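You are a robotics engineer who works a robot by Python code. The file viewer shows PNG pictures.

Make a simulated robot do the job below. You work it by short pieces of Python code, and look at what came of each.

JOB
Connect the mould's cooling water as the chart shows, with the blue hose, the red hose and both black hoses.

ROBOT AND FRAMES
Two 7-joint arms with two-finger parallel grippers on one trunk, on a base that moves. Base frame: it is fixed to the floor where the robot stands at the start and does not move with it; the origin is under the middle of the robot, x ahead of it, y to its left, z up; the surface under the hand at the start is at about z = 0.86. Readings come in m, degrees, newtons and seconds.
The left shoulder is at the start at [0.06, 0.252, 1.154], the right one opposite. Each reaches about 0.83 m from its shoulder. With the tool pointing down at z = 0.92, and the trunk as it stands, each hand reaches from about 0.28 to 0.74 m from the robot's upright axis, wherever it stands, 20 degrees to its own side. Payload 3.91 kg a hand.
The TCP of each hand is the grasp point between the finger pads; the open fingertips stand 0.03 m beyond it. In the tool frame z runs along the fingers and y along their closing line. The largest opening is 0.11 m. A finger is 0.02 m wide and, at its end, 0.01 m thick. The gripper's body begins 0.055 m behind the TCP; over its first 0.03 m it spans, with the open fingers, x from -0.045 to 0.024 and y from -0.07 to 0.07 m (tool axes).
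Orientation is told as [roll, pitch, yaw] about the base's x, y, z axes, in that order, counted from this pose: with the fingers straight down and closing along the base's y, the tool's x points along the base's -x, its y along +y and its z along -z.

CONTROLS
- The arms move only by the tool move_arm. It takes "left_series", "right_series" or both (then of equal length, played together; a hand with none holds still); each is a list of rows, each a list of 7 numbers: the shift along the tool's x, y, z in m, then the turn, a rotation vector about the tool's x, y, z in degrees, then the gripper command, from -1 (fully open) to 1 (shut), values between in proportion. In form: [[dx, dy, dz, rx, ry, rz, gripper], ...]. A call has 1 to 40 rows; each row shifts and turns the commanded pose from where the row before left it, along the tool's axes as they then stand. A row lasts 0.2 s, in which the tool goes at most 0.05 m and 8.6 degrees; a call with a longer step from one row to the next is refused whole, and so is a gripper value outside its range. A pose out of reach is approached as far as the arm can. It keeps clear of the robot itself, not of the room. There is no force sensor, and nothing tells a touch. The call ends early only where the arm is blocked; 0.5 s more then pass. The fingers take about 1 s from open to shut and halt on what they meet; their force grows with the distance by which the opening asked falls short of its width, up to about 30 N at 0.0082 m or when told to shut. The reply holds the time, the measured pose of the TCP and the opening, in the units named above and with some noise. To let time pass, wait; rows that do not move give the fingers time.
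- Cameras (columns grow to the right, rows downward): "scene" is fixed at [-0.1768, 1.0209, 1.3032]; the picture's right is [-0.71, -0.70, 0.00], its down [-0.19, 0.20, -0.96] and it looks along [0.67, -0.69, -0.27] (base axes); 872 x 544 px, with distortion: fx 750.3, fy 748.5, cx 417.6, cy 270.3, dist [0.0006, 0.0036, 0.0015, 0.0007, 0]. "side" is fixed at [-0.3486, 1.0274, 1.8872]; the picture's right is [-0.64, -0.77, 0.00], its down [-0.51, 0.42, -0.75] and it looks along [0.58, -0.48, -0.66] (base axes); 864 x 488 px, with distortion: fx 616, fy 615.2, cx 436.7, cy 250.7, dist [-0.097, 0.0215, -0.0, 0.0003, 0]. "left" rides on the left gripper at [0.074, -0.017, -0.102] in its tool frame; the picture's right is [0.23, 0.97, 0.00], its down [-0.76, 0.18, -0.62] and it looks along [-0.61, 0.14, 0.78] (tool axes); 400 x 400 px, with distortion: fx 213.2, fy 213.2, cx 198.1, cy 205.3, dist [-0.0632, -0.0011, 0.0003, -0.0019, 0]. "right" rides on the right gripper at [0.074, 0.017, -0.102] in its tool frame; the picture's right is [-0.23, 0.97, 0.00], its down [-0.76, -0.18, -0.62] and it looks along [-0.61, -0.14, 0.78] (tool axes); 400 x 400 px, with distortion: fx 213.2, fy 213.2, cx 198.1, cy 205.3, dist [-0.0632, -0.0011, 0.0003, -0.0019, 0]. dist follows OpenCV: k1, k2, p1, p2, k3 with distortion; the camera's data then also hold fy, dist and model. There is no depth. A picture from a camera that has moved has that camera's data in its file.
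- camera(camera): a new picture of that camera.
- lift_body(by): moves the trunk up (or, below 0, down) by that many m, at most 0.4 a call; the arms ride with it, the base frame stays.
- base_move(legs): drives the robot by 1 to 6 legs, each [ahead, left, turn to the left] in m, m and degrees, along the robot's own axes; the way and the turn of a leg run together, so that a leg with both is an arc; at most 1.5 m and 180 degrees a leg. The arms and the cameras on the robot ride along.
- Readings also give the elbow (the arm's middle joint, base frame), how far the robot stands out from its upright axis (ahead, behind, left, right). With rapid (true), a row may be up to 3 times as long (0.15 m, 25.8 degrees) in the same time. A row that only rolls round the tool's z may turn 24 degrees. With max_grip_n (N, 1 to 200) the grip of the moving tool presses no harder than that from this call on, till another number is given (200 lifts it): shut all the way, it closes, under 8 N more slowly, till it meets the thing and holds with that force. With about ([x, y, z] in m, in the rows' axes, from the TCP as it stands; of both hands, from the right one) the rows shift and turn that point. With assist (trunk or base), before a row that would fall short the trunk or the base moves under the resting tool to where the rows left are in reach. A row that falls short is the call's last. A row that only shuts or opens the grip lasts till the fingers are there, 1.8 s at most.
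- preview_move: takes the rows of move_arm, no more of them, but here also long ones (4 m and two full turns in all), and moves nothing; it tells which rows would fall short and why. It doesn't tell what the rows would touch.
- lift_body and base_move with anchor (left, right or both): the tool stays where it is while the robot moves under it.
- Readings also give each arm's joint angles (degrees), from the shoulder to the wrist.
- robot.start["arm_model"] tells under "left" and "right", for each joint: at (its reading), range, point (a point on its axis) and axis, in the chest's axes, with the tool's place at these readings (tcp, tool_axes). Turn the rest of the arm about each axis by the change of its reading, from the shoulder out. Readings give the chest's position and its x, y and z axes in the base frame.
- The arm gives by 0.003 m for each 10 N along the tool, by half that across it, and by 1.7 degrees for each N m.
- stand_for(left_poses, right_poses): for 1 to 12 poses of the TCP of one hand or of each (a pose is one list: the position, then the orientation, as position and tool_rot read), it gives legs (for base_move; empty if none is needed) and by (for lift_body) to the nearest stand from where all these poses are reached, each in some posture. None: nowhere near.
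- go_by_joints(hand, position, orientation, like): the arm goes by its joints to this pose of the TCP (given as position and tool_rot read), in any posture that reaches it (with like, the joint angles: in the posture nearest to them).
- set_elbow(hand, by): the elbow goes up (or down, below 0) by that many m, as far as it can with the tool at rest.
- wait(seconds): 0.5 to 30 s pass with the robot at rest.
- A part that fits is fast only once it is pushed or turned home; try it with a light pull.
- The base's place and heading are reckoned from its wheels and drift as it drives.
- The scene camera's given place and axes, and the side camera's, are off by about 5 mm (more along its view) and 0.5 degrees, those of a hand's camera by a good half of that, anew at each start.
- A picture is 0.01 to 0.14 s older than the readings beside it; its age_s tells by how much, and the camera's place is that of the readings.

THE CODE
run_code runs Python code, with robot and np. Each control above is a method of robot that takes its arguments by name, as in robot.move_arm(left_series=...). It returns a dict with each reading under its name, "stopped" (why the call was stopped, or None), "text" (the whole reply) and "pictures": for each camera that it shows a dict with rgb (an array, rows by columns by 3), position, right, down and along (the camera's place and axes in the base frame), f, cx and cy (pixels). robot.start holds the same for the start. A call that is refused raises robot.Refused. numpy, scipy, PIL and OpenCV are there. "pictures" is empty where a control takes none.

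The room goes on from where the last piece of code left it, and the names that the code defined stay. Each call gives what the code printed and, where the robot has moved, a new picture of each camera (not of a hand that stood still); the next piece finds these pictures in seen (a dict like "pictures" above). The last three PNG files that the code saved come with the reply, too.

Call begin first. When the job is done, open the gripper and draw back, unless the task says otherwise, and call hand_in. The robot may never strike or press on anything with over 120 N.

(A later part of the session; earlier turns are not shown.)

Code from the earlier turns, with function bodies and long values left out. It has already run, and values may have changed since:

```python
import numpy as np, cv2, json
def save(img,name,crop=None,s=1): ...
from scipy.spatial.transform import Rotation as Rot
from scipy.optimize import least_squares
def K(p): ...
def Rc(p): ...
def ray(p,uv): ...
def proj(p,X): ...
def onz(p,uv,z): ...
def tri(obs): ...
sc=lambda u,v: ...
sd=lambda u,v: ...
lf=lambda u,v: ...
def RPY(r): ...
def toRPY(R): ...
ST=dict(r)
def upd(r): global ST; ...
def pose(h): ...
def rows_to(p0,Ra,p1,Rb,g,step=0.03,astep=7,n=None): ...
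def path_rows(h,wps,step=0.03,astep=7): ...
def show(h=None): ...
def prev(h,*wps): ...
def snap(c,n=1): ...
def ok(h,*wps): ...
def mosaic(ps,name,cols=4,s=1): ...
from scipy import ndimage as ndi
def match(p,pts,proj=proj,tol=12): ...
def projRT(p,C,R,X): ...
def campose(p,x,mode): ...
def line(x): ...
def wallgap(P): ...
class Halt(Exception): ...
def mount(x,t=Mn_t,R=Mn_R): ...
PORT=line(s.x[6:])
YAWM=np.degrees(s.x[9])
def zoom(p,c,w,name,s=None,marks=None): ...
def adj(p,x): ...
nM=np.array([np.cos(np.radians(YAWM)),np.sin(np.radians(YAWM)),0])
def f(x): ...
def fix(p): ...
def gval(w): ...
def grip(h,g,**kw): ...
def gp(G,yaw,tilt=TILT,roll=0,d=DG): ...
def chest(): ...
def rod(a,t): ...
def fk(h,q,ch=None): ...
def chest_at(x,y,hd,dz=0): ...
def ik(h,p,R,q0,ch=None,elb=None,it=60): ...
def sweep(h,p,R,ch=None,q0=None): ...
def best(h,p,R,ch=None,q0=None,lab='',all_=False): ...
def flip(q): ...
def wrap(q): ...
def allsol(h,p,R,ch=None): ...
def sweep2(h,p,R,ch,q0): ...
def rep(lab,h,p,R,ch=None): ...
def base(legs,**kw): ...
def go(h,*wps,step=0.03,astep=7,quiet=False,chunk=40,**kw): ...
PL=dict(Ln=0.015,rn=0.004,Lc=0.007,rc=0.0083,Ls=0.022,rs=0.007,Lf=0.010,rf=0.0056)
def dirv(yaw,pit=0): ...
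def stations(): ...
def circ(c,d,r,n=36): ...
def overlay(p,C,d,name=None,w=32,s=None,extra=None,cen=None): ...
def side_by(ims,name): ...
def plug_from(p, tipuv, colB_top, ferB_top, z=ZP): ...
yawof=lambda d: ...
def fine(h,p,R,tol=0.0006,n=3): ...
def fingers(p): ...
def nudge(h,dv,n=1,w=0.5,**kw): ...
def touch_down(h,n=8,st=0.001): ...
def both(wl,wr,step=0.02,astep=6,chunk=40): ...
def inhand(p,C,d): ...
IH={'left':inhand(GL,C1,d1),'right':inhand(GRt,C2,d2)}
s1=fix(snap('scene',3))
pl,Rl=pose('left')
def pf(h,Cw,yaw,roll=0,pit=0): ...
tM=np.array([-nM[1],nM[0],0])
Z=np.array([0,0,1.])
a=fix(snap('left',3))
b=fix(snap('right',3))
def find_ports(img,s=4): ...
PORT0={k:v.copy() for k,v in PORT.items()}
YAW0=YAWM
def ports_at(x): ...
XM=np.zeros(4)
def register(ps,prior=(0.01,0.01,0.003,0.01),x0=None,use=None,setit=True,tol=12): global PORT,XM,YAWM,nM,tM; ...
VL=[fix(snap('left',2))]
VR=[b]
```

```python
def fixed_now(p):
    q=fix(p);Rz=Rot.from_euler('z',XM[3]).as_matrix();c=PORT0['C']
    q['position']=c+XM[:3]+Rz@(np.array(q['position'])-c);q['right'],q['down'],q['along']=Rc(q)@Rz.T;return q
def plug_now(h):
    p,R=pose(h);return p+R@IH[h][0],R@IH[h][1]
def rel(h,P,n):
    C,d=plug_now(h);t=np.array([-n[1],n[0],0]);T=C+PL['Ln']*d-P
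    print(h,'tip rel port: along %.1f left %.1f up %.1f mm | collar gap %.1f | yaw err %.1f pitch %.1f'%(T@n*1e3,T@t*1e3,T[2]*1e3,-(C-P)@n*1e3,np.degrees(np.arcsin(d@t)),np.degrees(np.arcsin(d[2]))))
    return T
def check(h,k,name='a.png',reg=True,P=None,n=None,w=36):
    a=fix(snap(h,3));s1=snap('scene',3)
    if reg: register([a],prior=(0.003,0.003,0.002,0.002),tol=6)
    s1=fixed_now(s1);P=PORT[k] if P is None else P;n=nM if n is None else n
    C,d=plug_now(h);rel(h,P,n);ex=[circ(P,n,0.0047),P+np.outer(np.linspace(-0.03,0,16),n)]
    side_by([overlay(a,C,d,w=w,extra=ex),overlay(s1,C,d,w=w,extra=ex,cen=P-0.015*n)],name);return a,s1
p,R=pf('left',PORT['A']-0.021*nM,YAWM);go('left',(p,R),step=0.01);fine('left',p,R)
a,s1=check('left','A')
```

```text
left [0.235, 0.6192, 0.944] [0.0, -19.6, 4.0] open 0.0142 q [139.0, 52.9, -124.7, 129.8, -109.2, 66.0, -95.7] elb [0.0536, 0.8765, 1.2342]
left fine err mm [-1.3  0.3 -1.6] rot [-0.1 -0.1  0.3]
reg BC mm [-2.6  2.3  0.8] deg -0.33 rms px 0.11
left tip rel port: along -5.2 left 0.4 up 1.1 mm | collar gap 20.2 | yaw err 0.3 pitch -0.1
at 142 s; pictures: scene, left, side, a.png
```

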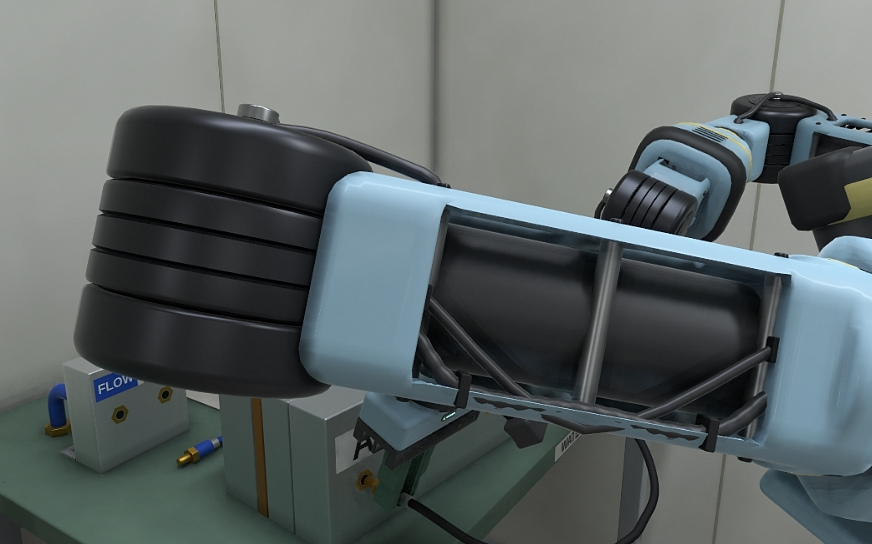

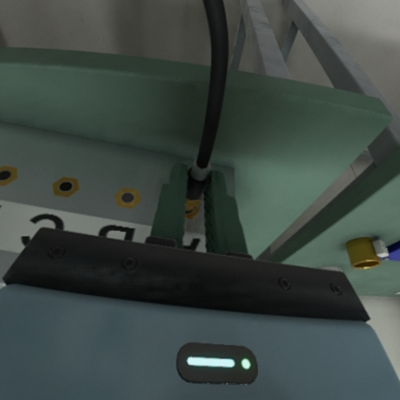

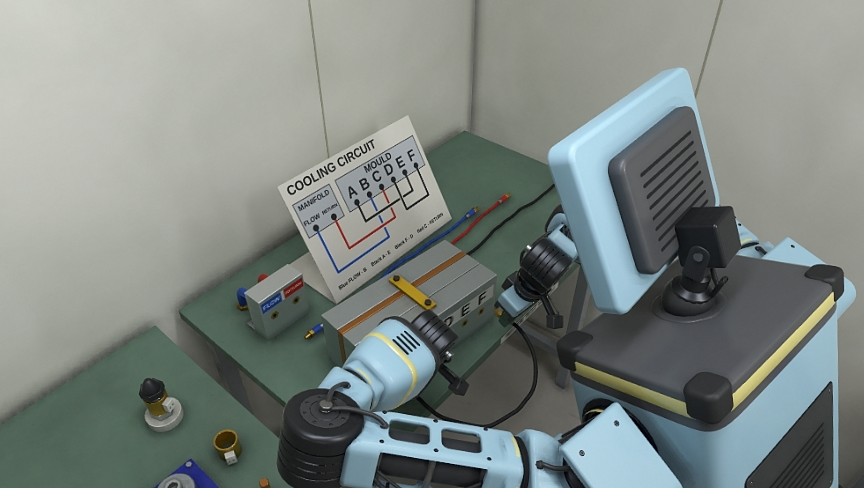

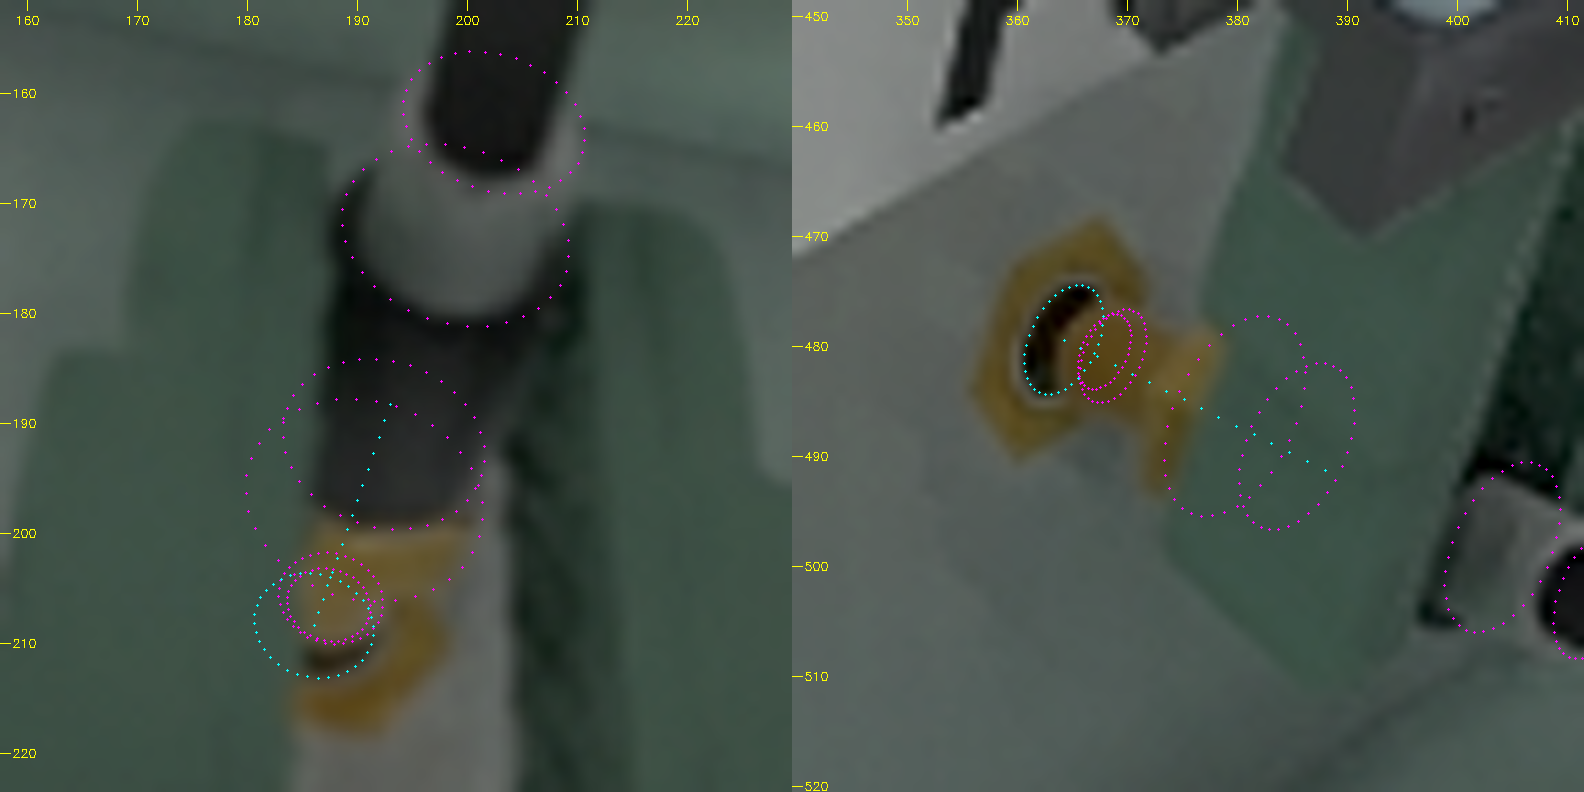

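```python
def push(h,P,n,steps,st=0.002,maxlag=0.004):
    t=np.array([-n[1],n[0],0]);C0,_=plug_now(h);out=[]
    for i in range(steps):
        r=nudge(h,st*n);C,d=plug_now(h);lag=st*(i+1)-(C-C0)@n;T=C-P
        print('  gap %.1f left %.1f up %.1f lag %.1f pitch %.1f open %.1f'%(-T@n*1e3,T@t*1e3,T[2]*1e3,lag*1e3,np.degrees(np.arcsin(d[2])),ST[h+'_opening']*1e3))
        if abs(lag)>maxlag or r.get('stopped'): break
    return lag
push('left',PORT['A'],nM,10,maxlag=0.003)
a,s1=check('left','A',reg=False)
```

```text
gap 18.9 left 0.6 up 0.2 lag 0.8 pitch -0.1 open 14.2
  gap 15.8 left 1.1 up -0.2 lag -0.4 pitch -0.1 open 14.2
  gap 15.5 left 0.3 up 0.6 lag 1.3 pitch 0.0 open 14.2
  gap 12.7 left -0.7 up 0.7 lag 0.6 pitch -0.1 open 14.2
  gap 13.0 left 1.2 up 1.1 lag 2.8 pitch -0.3 open 14.2
  gap 9.4 left 0.8 up 1.0 lag 1.2 pitch -0.3 open 14.2
  gap 8.7 left 0.6 up 0.6 lag 2.6 pitch -0.4 open 14.2
  gap 9.1 left 0.9 up 0.0 lag 4.9 pitch -0.7 open 14.2
left tip rel port: along 5.9 left 1.0 up -0.1 mm | collar gap 9.1 | yaw err 0.3 pitch -0.7
at 150 s; pictures: scene, left, side, a.png
```

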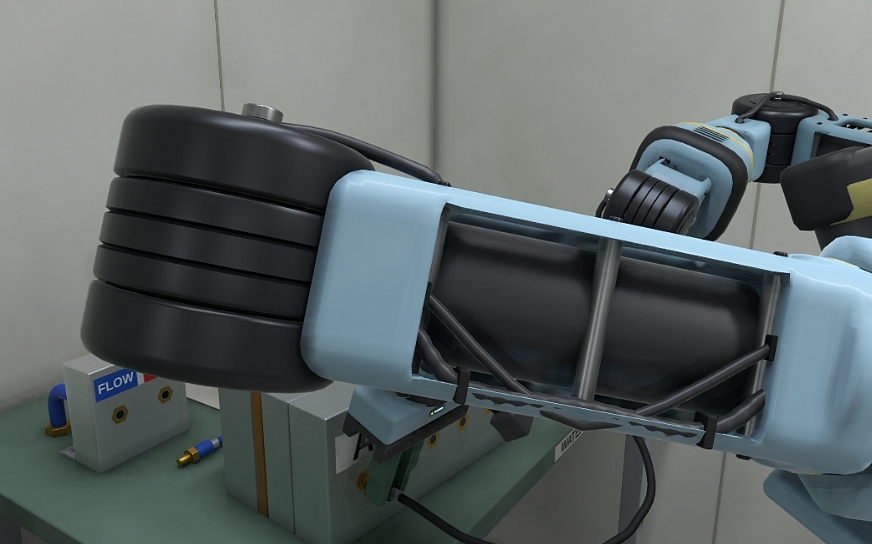

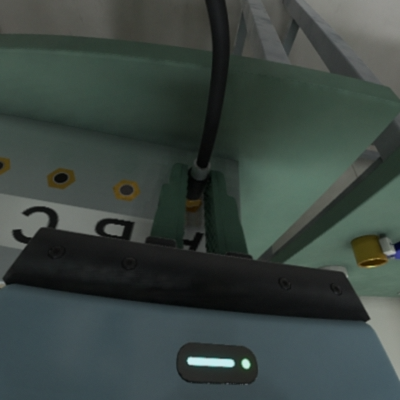

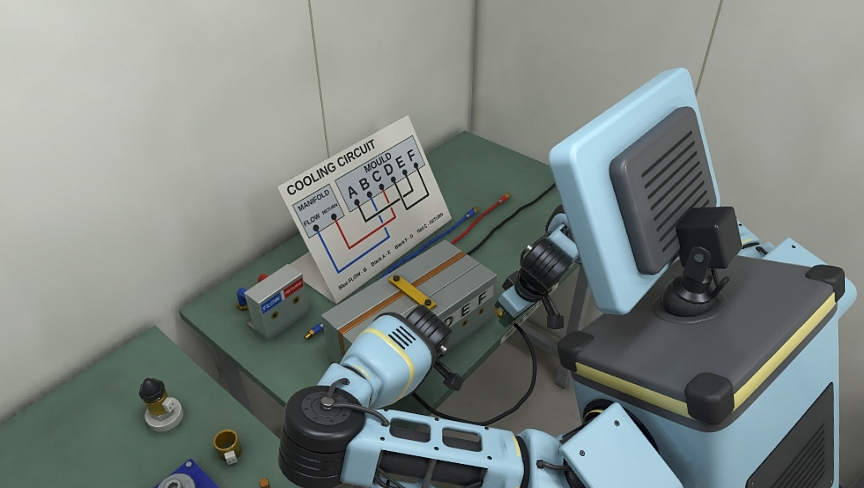

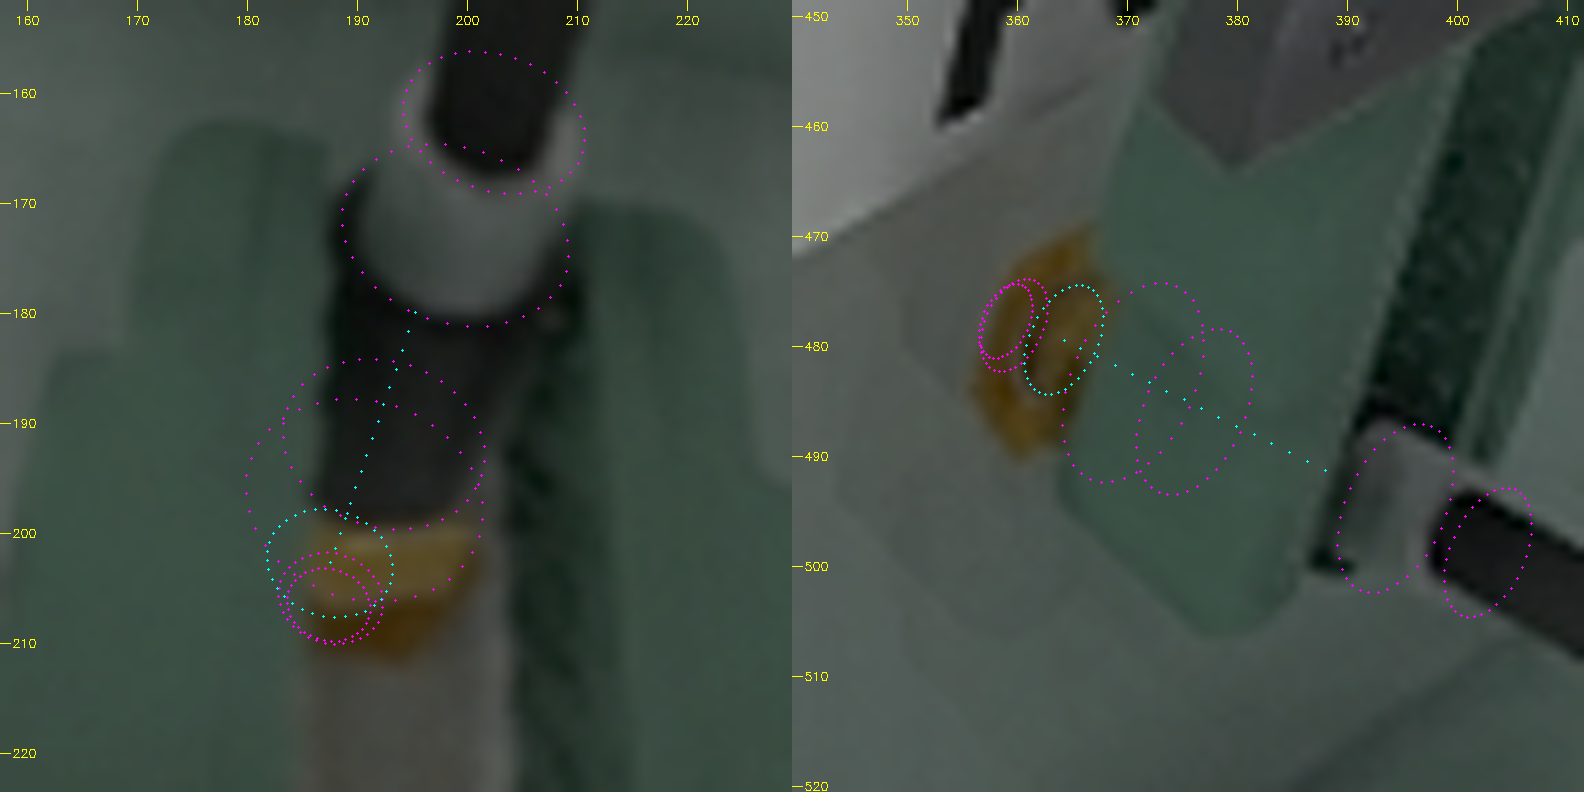

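```python
push('left',PORT['A'],nM,7,st=0.0015,maxlag=0.0035)
a,s1=check('left','A',reg=False)
```

```text
gap 8.6 left 0.9 up -0.0 lag 1.1 pitch -0.6 open 14.2
  gap 8.2 left 1.3 up 0.8 lag 2.2 pitch -0.7 open 14.2
  gap 7.0 left 1.8 up 0.2 lag 2.5 pitch -1.0 open 14.2
  gap 2.3 left 1.4 up 0.4 lag -0.7 pitch -0.7 open 14.2
  gap 2.2 left 1.4 up 0.4 lag 0.6 pitch -0.8 open 14.2
  gap 2.1 left 1.3 up 0.3 lag 2.1 pitch -0.9 open 14.2
  gap 2.1 left 1.4 up 0.2 lag 3.5 pitch -1.0 open 14.2
left tip rel port: along 12.9 left 1.5 up -0.1 mm | collar gap 2.1 | yaw err 0.4 pitch -1.0
at 156 s; pictures: scene, left, side, a.png
```

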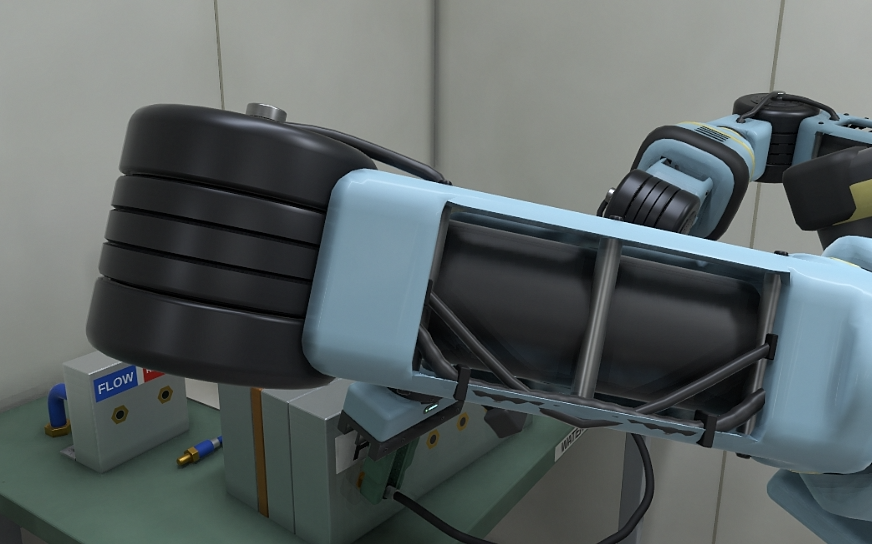

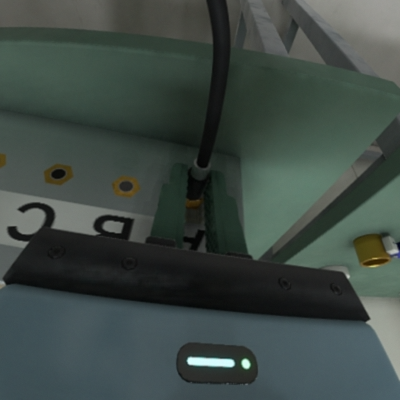

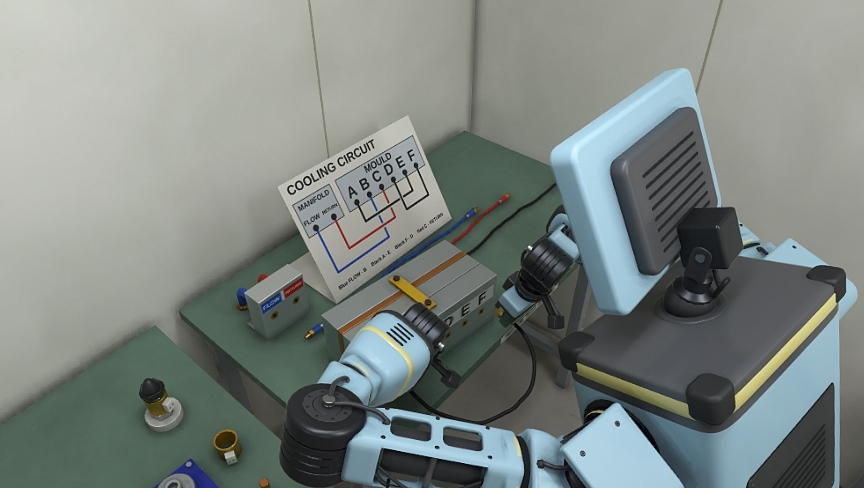

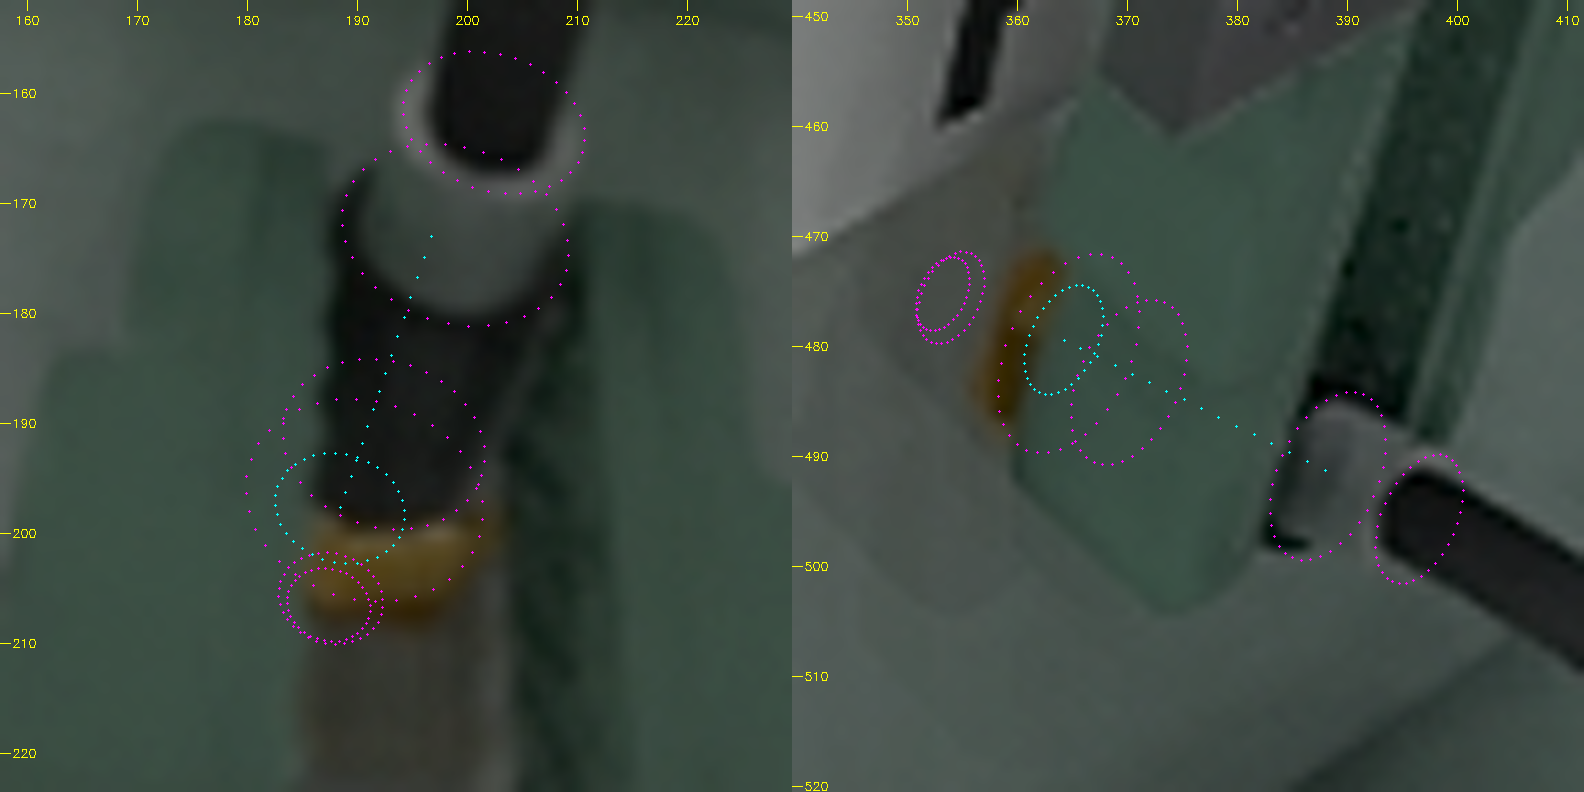

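```python
def state(h,P,n,lab=''):
    t=np.array([-n[1],n[0],0]);C,d=plug_now(h);T=C-P
    print('  %s gap %.1f left %.1f up %.1f pitch %.1f open %.1f'%(lab,-T@n*1e3,T@t*1e3,T[2]*1e3,np.degrees(np.arcsin(d[2])),ST[h+'_opening']*1e3));return -T@n
for s_,lab in [(0.004,'-4'),(0.0044,'neutral'),(0.002,'pull2'),(0.002,'pull4')]:
    nudge('left',-s_*nM);state('left',PORT['A'],nM,lab)
nudge('left',0.004*nM);state('left',PORT['A'],nM,'neutral')
```

```text
-4 gap 2.1 left 1.2 up 0.2 pitch -0.8 open 14.2
  neutral gap 2.2 left 0.4 up -0.1 pitch -0.4 open 14.2
  pull2 gap 2.2 left 0.4 up 0.0 pitch -0.1 open 14.2
  pull4 gap 2.2 left 0.6 up -0.1 pitch 0.3 open 14.2
  neutral gap 2.3 left 0.6 up -0.1 pitch -0.1 open 14.2
at 161 s; pictures: scene, side
```

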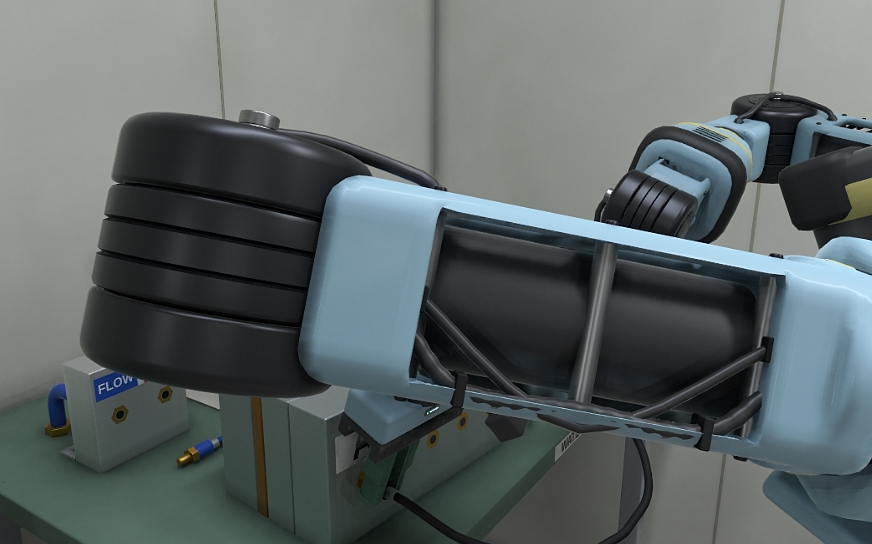

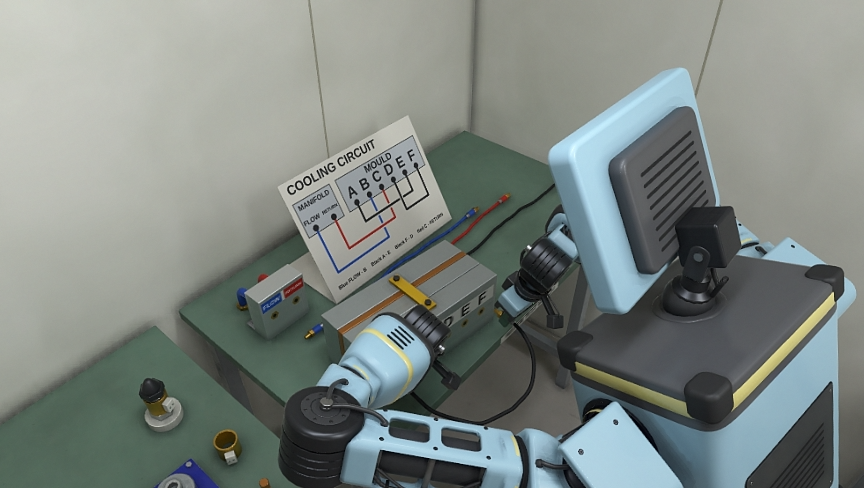

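```python
grip('left',gval(0.032))
p,R=pose('left');go('left',(p-0.05*R[:,2],R),([0.24,0.64,1.08],[0,-10,4]),([0.36,0.64,1.16],[0,0,10]),step=0.02)
s1=fixed_now(snap('scene',3));overlay(s1,PORT['A'],nM,'b.png',w=36)
VR=[]
for off in [-0.045*nM-0.025*tM+0.03*Z,-0.04*nM-0.02*tM+0.0*Z,-0.035*nM]:
    go('right',pf('right',PORT['E']+off,YAWM),step=0.015,quiet=True);VR.append(fix(snap('right',2)))
XML=XM.copy()
for p in VR: register([p],setit=False,use='BCDEF')
register(VR,use='BCDEF',prior=(0.01,0.01,0.003,0.003));show()
p,R=pf('right',PORT['E']-0.024*nM,YAWM);go('right',(p,R),step=0.01);fine('right',p,R)
a,s1=check('right','E')
```

```text
left opening 0.0324
left [0.3596, 0.6373, 1.1621] [0.2, -0.1, 10.1] open 0.0324 q [146.9, 34.0, -109.9, 72.6, -64.9, 97.1, -134.4] elb [0.095, 0.7894, 1.2991]
reg BCD mm [-4.3  1.7  0.7] deg 0.10 rms px 0.06
reg BCD mm [-5.2  1.5 -0.1] deg 0.06 rms px 0.07
reg BCD mm [-3.5  1.3 -0.3] deg 0.02 rms px 0.07
reg BCDBCDBCD mm [-4.4  1.5  0.1] deg -0.12 rms px 0.51
left [0.3595, 0.6373, 1.1621] [0.2, -0.1, 10.1] open 0.0324 q [147.5, 33.9, -110.7, 72.6, -64.4, 96.9, -134.6] elb [0.0979, 0.7895, 1.303]
right [0.235, 0.4166, 0.9429] [-0.5, -20.1, 4.1] open 0.0146 q [121.1, 7.2, -101.6, 105.4, 72.8, -80.2, 96.9] elb [0.1787, 0.1127, 1.1866]
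right [0.2435, 0.4186, 0.9427] [-0.1, -19.7, 4.1] open 0.0146 q [120.7, 7.3, -101.4, 103.5, 73.0, -79.5, 95.0] elb [0.1768, 0.1107, 1.1811]
right fine err mm [-0.7  1.2 -0.6] rot [-0.   0.3 -0.1]
reg BCD mm [-4.5  1.9  1.6] deg -0.08 rms px 0.11
right tip rel port: along -8.3 left -1.8 up -0.6 mm | collar gap 23.3 | yaw err -0.1 pitch 0.3
at 176 s; pictures: scene, right, left, side, b.png, a.png
```

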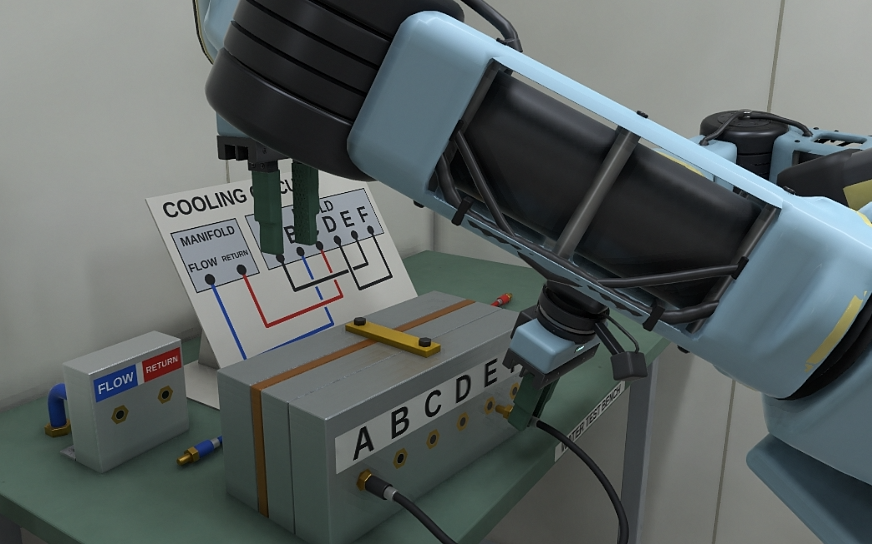

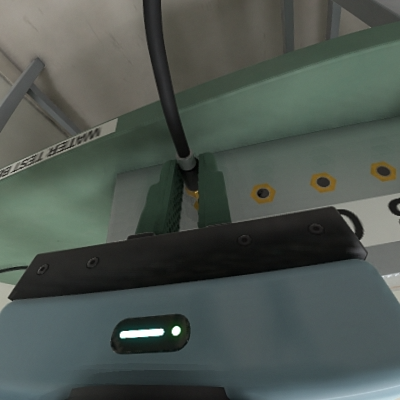

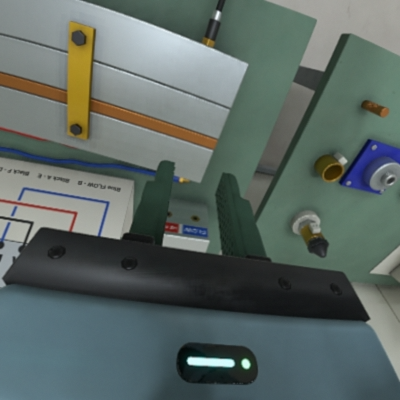

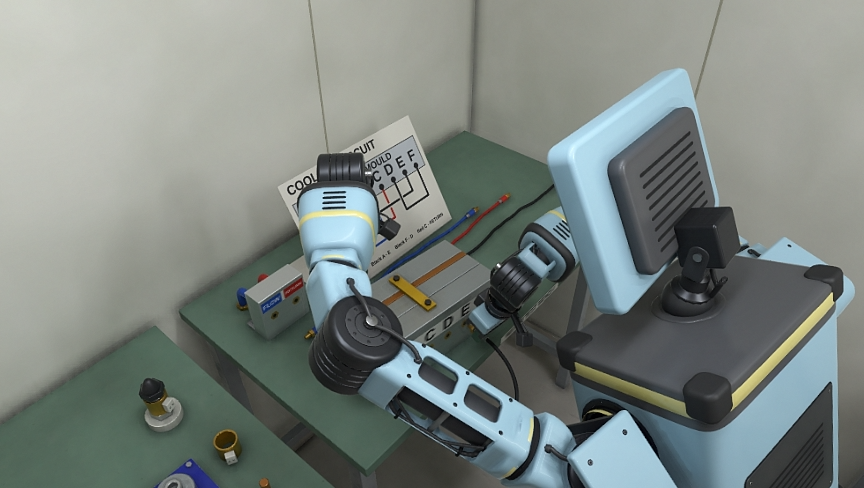

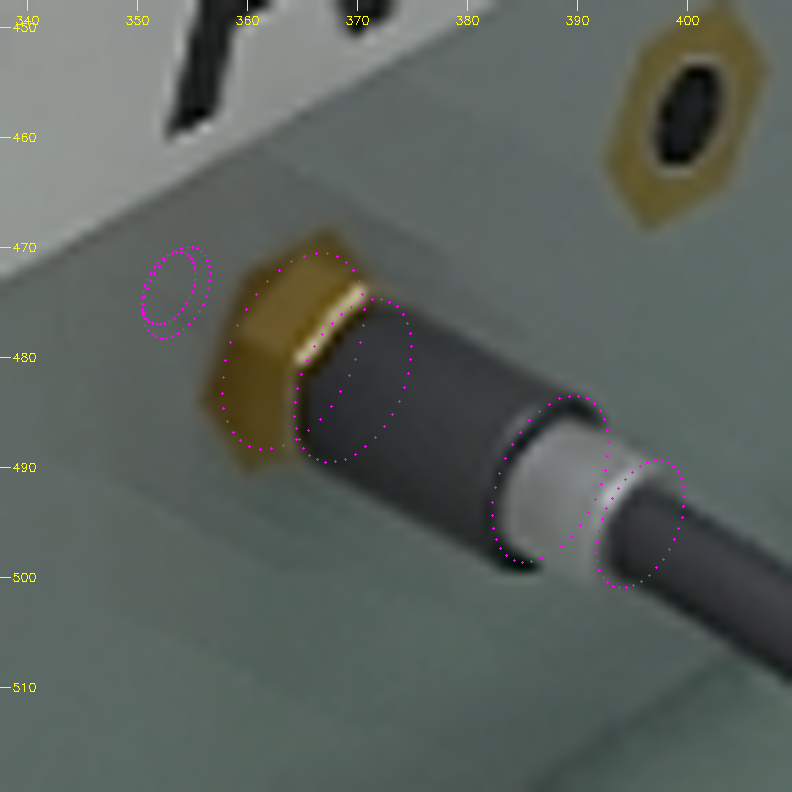

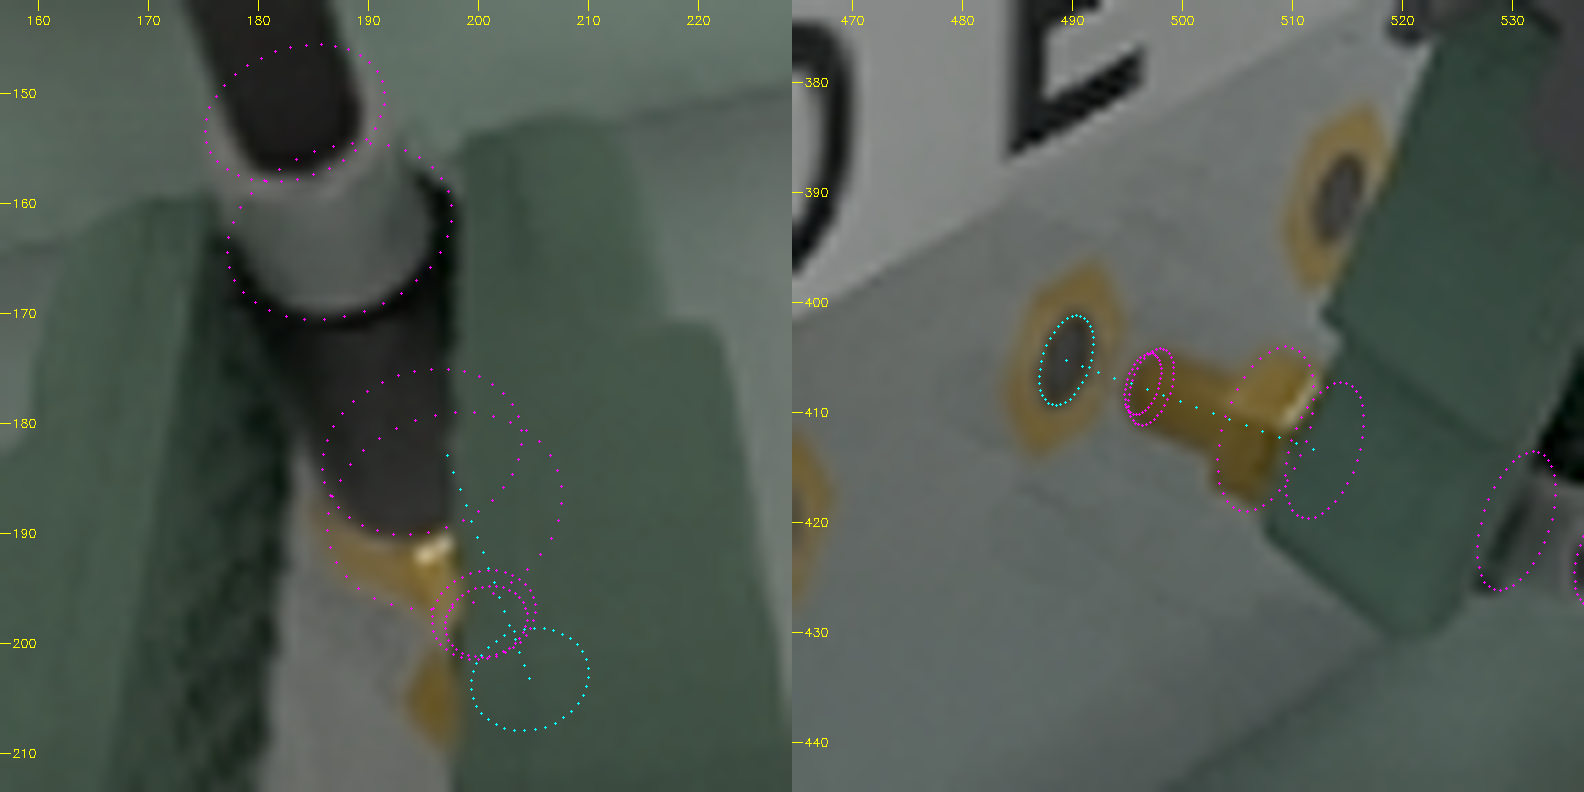

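```python
def approach(h,getP,n,bias=(0,0),end=0.0175,reg=None,maxit=10):
    t=np.array([-n[1],n[0],0])
    for i in range(maxit):
        if reg: reg()
        C,d=plug_now(h);T=C+PL['Ln']*d-getP();e=np.array([T@t-bias[0],T[2]-bias[1]]);gap=-(C-getP())@n
        print('  gap %.1f left %.1f up %.1f'%(gap*1e3,e[0]*1e3,e[1]*1e3))
        if gap<end+0.001 and np.linalg.norm(e)<0.0009: return True
        adv=np.clip(gap-end,-0.002,0.002) if gap>end+0.0005 or gap<end-0.001 else 0
        nudge(h,adv*n-0.7*(e[0]*t+e[1]*Z))
    return False
def regq(h,use):
    def f():
        import io,contextlib
        with contextlib.redirect_stdout(io.StringIO()): register([fix(snap(h,1))],prior=(0.003,0.003,0.002,0.001),tol=6,use=use)
    return f
def seat(h,P,n,maxlag=0.0105,home=0.0035):
    C0,_=plug_now(h);cmd=0;hard=0;last=None
    for i in range(26):
        st=0.002;r=nudge(h,st*n);cmd+=st;C,d=plug_now(h);lag=cmd-(C-C0)@n
        gap=state(h,P,n,'lag %.1f'%(lag*1e3))
        if r.get('stopped'): return None
        if gap<home and last is not None and abs(gap-last)<0.0004 and lag>0.006: break
        if lag>maxlag or (gap>0.012 and lag>0.0045): break
        last=gap
    return lag
ok_=approach('right',lambda:PORT['E'],nM,bias=(0.0003,0),reg=regq('right','BCDF'))
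if ok_: lag=seat('right',PORT['E'],nM)
a,s1=check('right','E',reg=False)
```

```text
gap 23.2 left -2.1 up -0.6
  gap 20.6 left -0.8 up -0.7
  gap 18.7 left -0.4 up 0.5
  gap 18.0 left 0.2 up 0.4
  lag 1.4 gap 17.4 left 0.5 up -0.3 pitch 0.4 open 14.6
  lag 1.2 gap 15.2 left 1.7 up 0.6 pitch 0.2 open 14.6
  lag 2.0 gap 14.0 left 0.7 up 0.6 pitch 0.3 open 14.6
  lag 1.1 gap 11.1 left 0.6 up 0.2 pitch 0.3 open 14.6
  lag 2.6 gap 10.6 left 0.4 up -0.5 pitch 0.3 open 14.6
  lag 2.7 gap 8.7 left -0.1 up 0.5 pitch 0.2 open 14.6
  lag 4.5 gap 8.5 left 0.1 up -0.1 pitch -0.1 open 14.6
  lag 5.0 gap 7.0 left 0.0 up 0.7 pitch -0.3 open 14.6
  lag 6.2 gap 6.2 left 0.4 up 0.5 pitch -0.3 open 14.6
  lag 7.4 gap 5.4 left 0.5 up 0.3 pitch -0.5 open 14.6
  lag 6.6 gap 2.6 left 0.7 up 1.1 pitch -0.4 open 14.6
  lag 8.1 gap 2.1 left 0.9 up 1.1 pitch -0.5 open 14.6
  lag 10.2 gap 2.2 left 0.4 up -0.8 pitch -0.9 open 14.6
right tip rel port: along 12.8 left 0.3 up -1.0 mm | collar gap 2.2 | yaw err -0.1 pitch -0.9
at 192 s; pictures: scene, right, side, a.png
```

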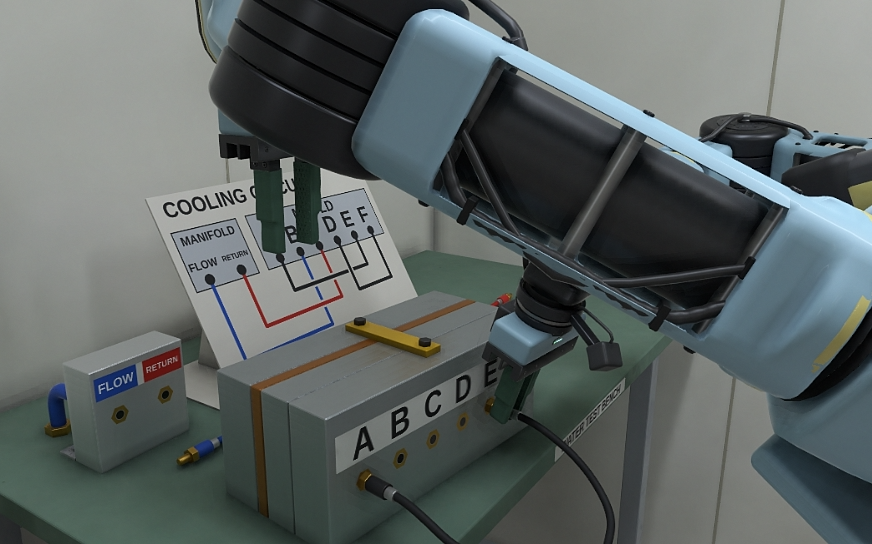

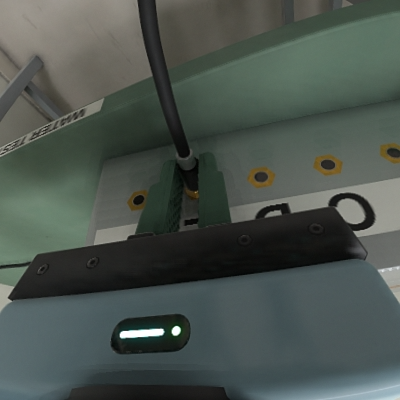

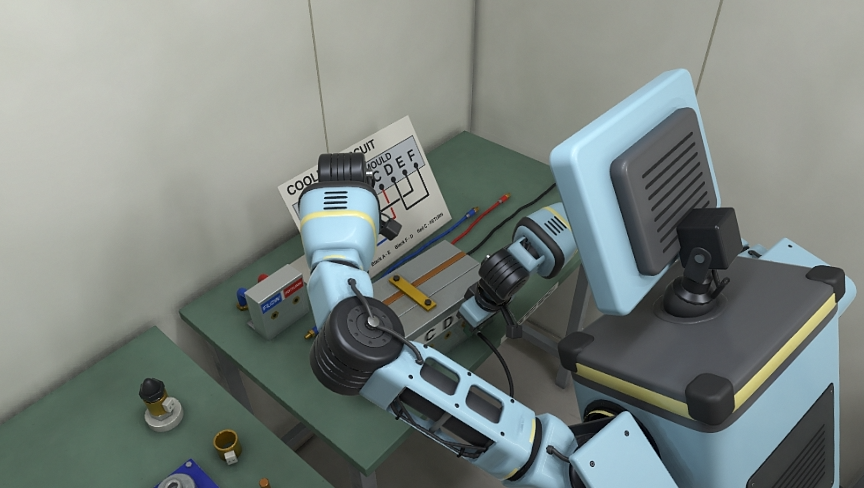

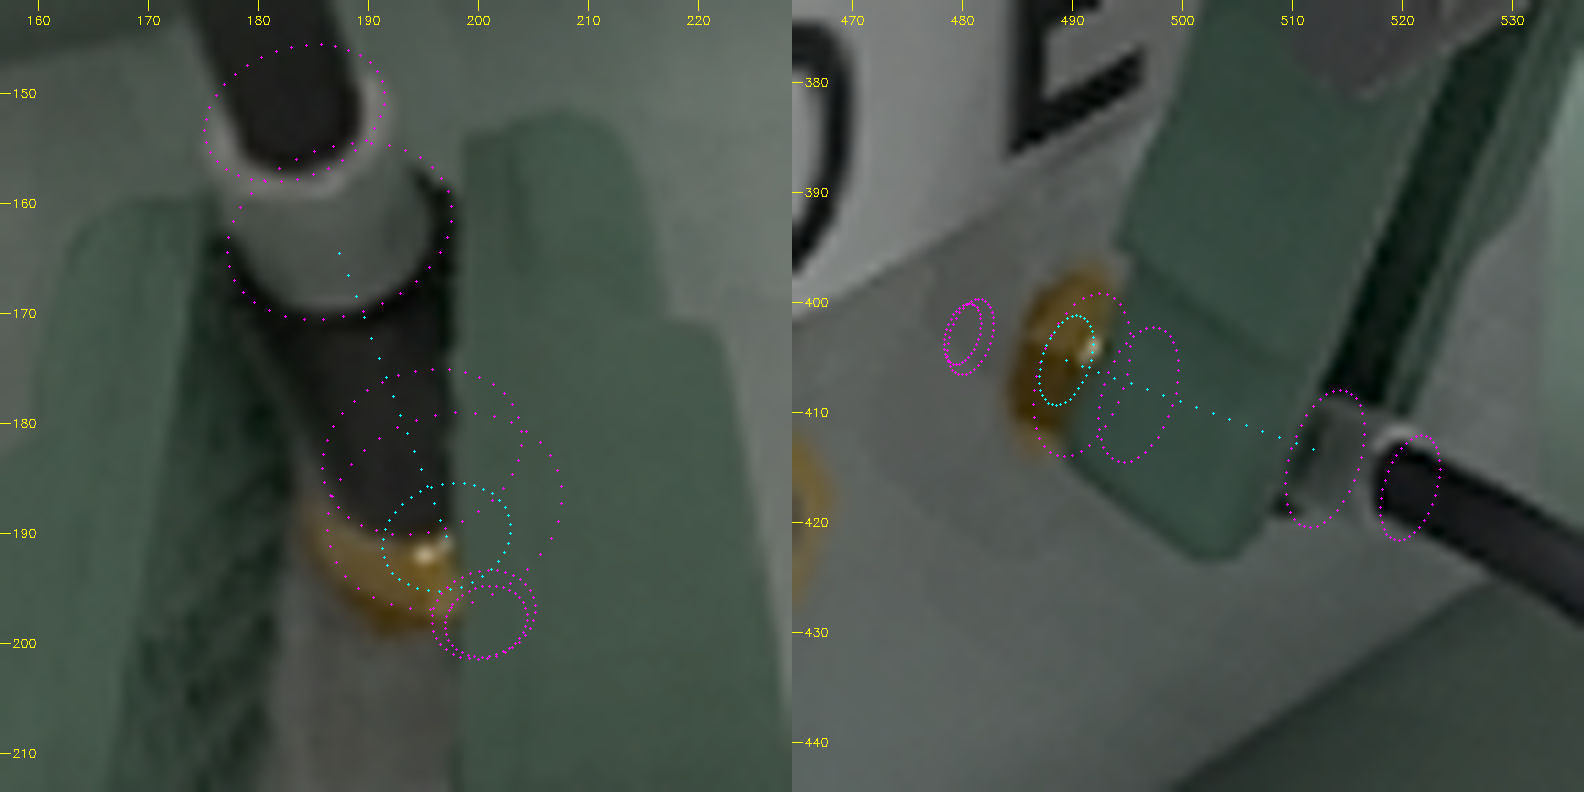

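```python
def pulltest(h,P,n,lag):
    g0=state(h,P,n,'home');nudge(h,-lag*n,n=2);state(h,P,n,'neutral');nudge(h,-0.004*n,n=2);g=state(h,P,n,'pull 4mm');nudge(h,0.004*n,n=2);state(h,P,n,'neutral')
    print('held' if g-g0<0.001 else 'CAME OUT');return g-g0<0.001
def release(h,up=0.06,w=0.030):
    grip(h,gval(w));p,R=pose(h);go(h,(p-up*R[:,2],R),step=0.015)
if pulltest('right',PORT['E'],nM,lag):
    release('right');go('right',([0.26,0.33,1.1],[0,-10,-10]),step=0.02)
    s1=fixed_now(snap('scene',3));side_by([overlay(s1,PORT[k],nM,w=36) for k in 'AE'],'a.png')
for B in [(-0.1,0.15,0),(-0.05,0.2,0),(-0.05,0.25,0),(-0.1,0.2,0)]:
    ch=chest_at(*B);print(B)
    best('left',*gp([0.505,0.27,0.868],100),ch,[126,19,-118,96,-84,85,-5],lab=' pickL2')
    best('right',*gp([0.59,-0.18,0.868],-78),ch,lab=' pickR2')
```

```text
home gap 2.2 left 0.4 up -0.8 pitch -0.9 open 14.6
  neutral gap 1.9 left 1.1 up -0.1 pitch 0.1 open 14.6
  pull 4mm gap 1.9 left 1.1 up -0.2 pitch 0.7 open 14.6
  neutral gap 2.0 left 1.1 up -0.2 pitch 0.5 open 14.6
held
right opening 0.0307
right [0.2458, 0.4196, 0.9996] [0.0, -19.6, 3.8] open 0.0307 q [124.5, 8.2, -96.1, 103.3, 78.5, -83.8, 92.5] elb [0.1731, 0.1077, 1.2075]
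right [0.2622, 0.3289, 1.1012] [-0.1, -10.5, -9.8] open 0.0307 q [132.2, 20.1, -87.5, 100.4, 96.9, -95.5, 90.3] elb [0.1535, 0.0423, 1.2481]
(-0.1, 0.15, 0)
 pickL2 left [ 118.    2. -116.   51.  -82.   89.  -33.] elb [0.29 0.39 1.16] margin 25.0 j 2 elbz 1.04..1.20
 pickR2 right [ 114.   19. -112.   40.   86.  -79.  102.] elb [ 0.28 -0.18  1.14] margin 35.0 j 3 elbz 1.03..1.18
(-0.05, 0.2, 0)
 pickL2 left [ 120.    0. -115.   63.  -81.   89.  -21.] elb [0.34 0.43 1.17] margin 23.0 j 2 elbz 1.05..1.23
 pickR2 right [ 118.   35. -113.   64.   82.  -78.  110.] elb [ 0.3  -0.22  1.16] margin 34.0 j 3 elbz 0.97..1.22
(-0.05, 0.25, 0)
 pickL2 left [ 110.   -6. -100.   52.  -95.   99.  -22.] elb [0.33 0.44 1.12] margin 16.0 j 6 elbz 1.06..1.21
 pickR2 right [ 114.   39. -104.   61.   76.  -80.  103.] elb [ 0.28 -0.19  1.14] margin 35.0 j 6 elbz 0.98..1.21
(-0.1, 0.2, 0)
 pickL2 left [ 110.   -6. -100.   39.  -97.   97.  -35.] elb [0.28 0.39 1.12] margin 17.0 j 2 elbz 1.05..1.18
 pickR2 right [ 114.   23. -111.   38.   86.  -78.   97.] elb [ 0.28 -0.15  1.14] margin 36.0 j 3 elbz 1.03..1.17
at 201 s; pictures: scene, right, side, a.png
```

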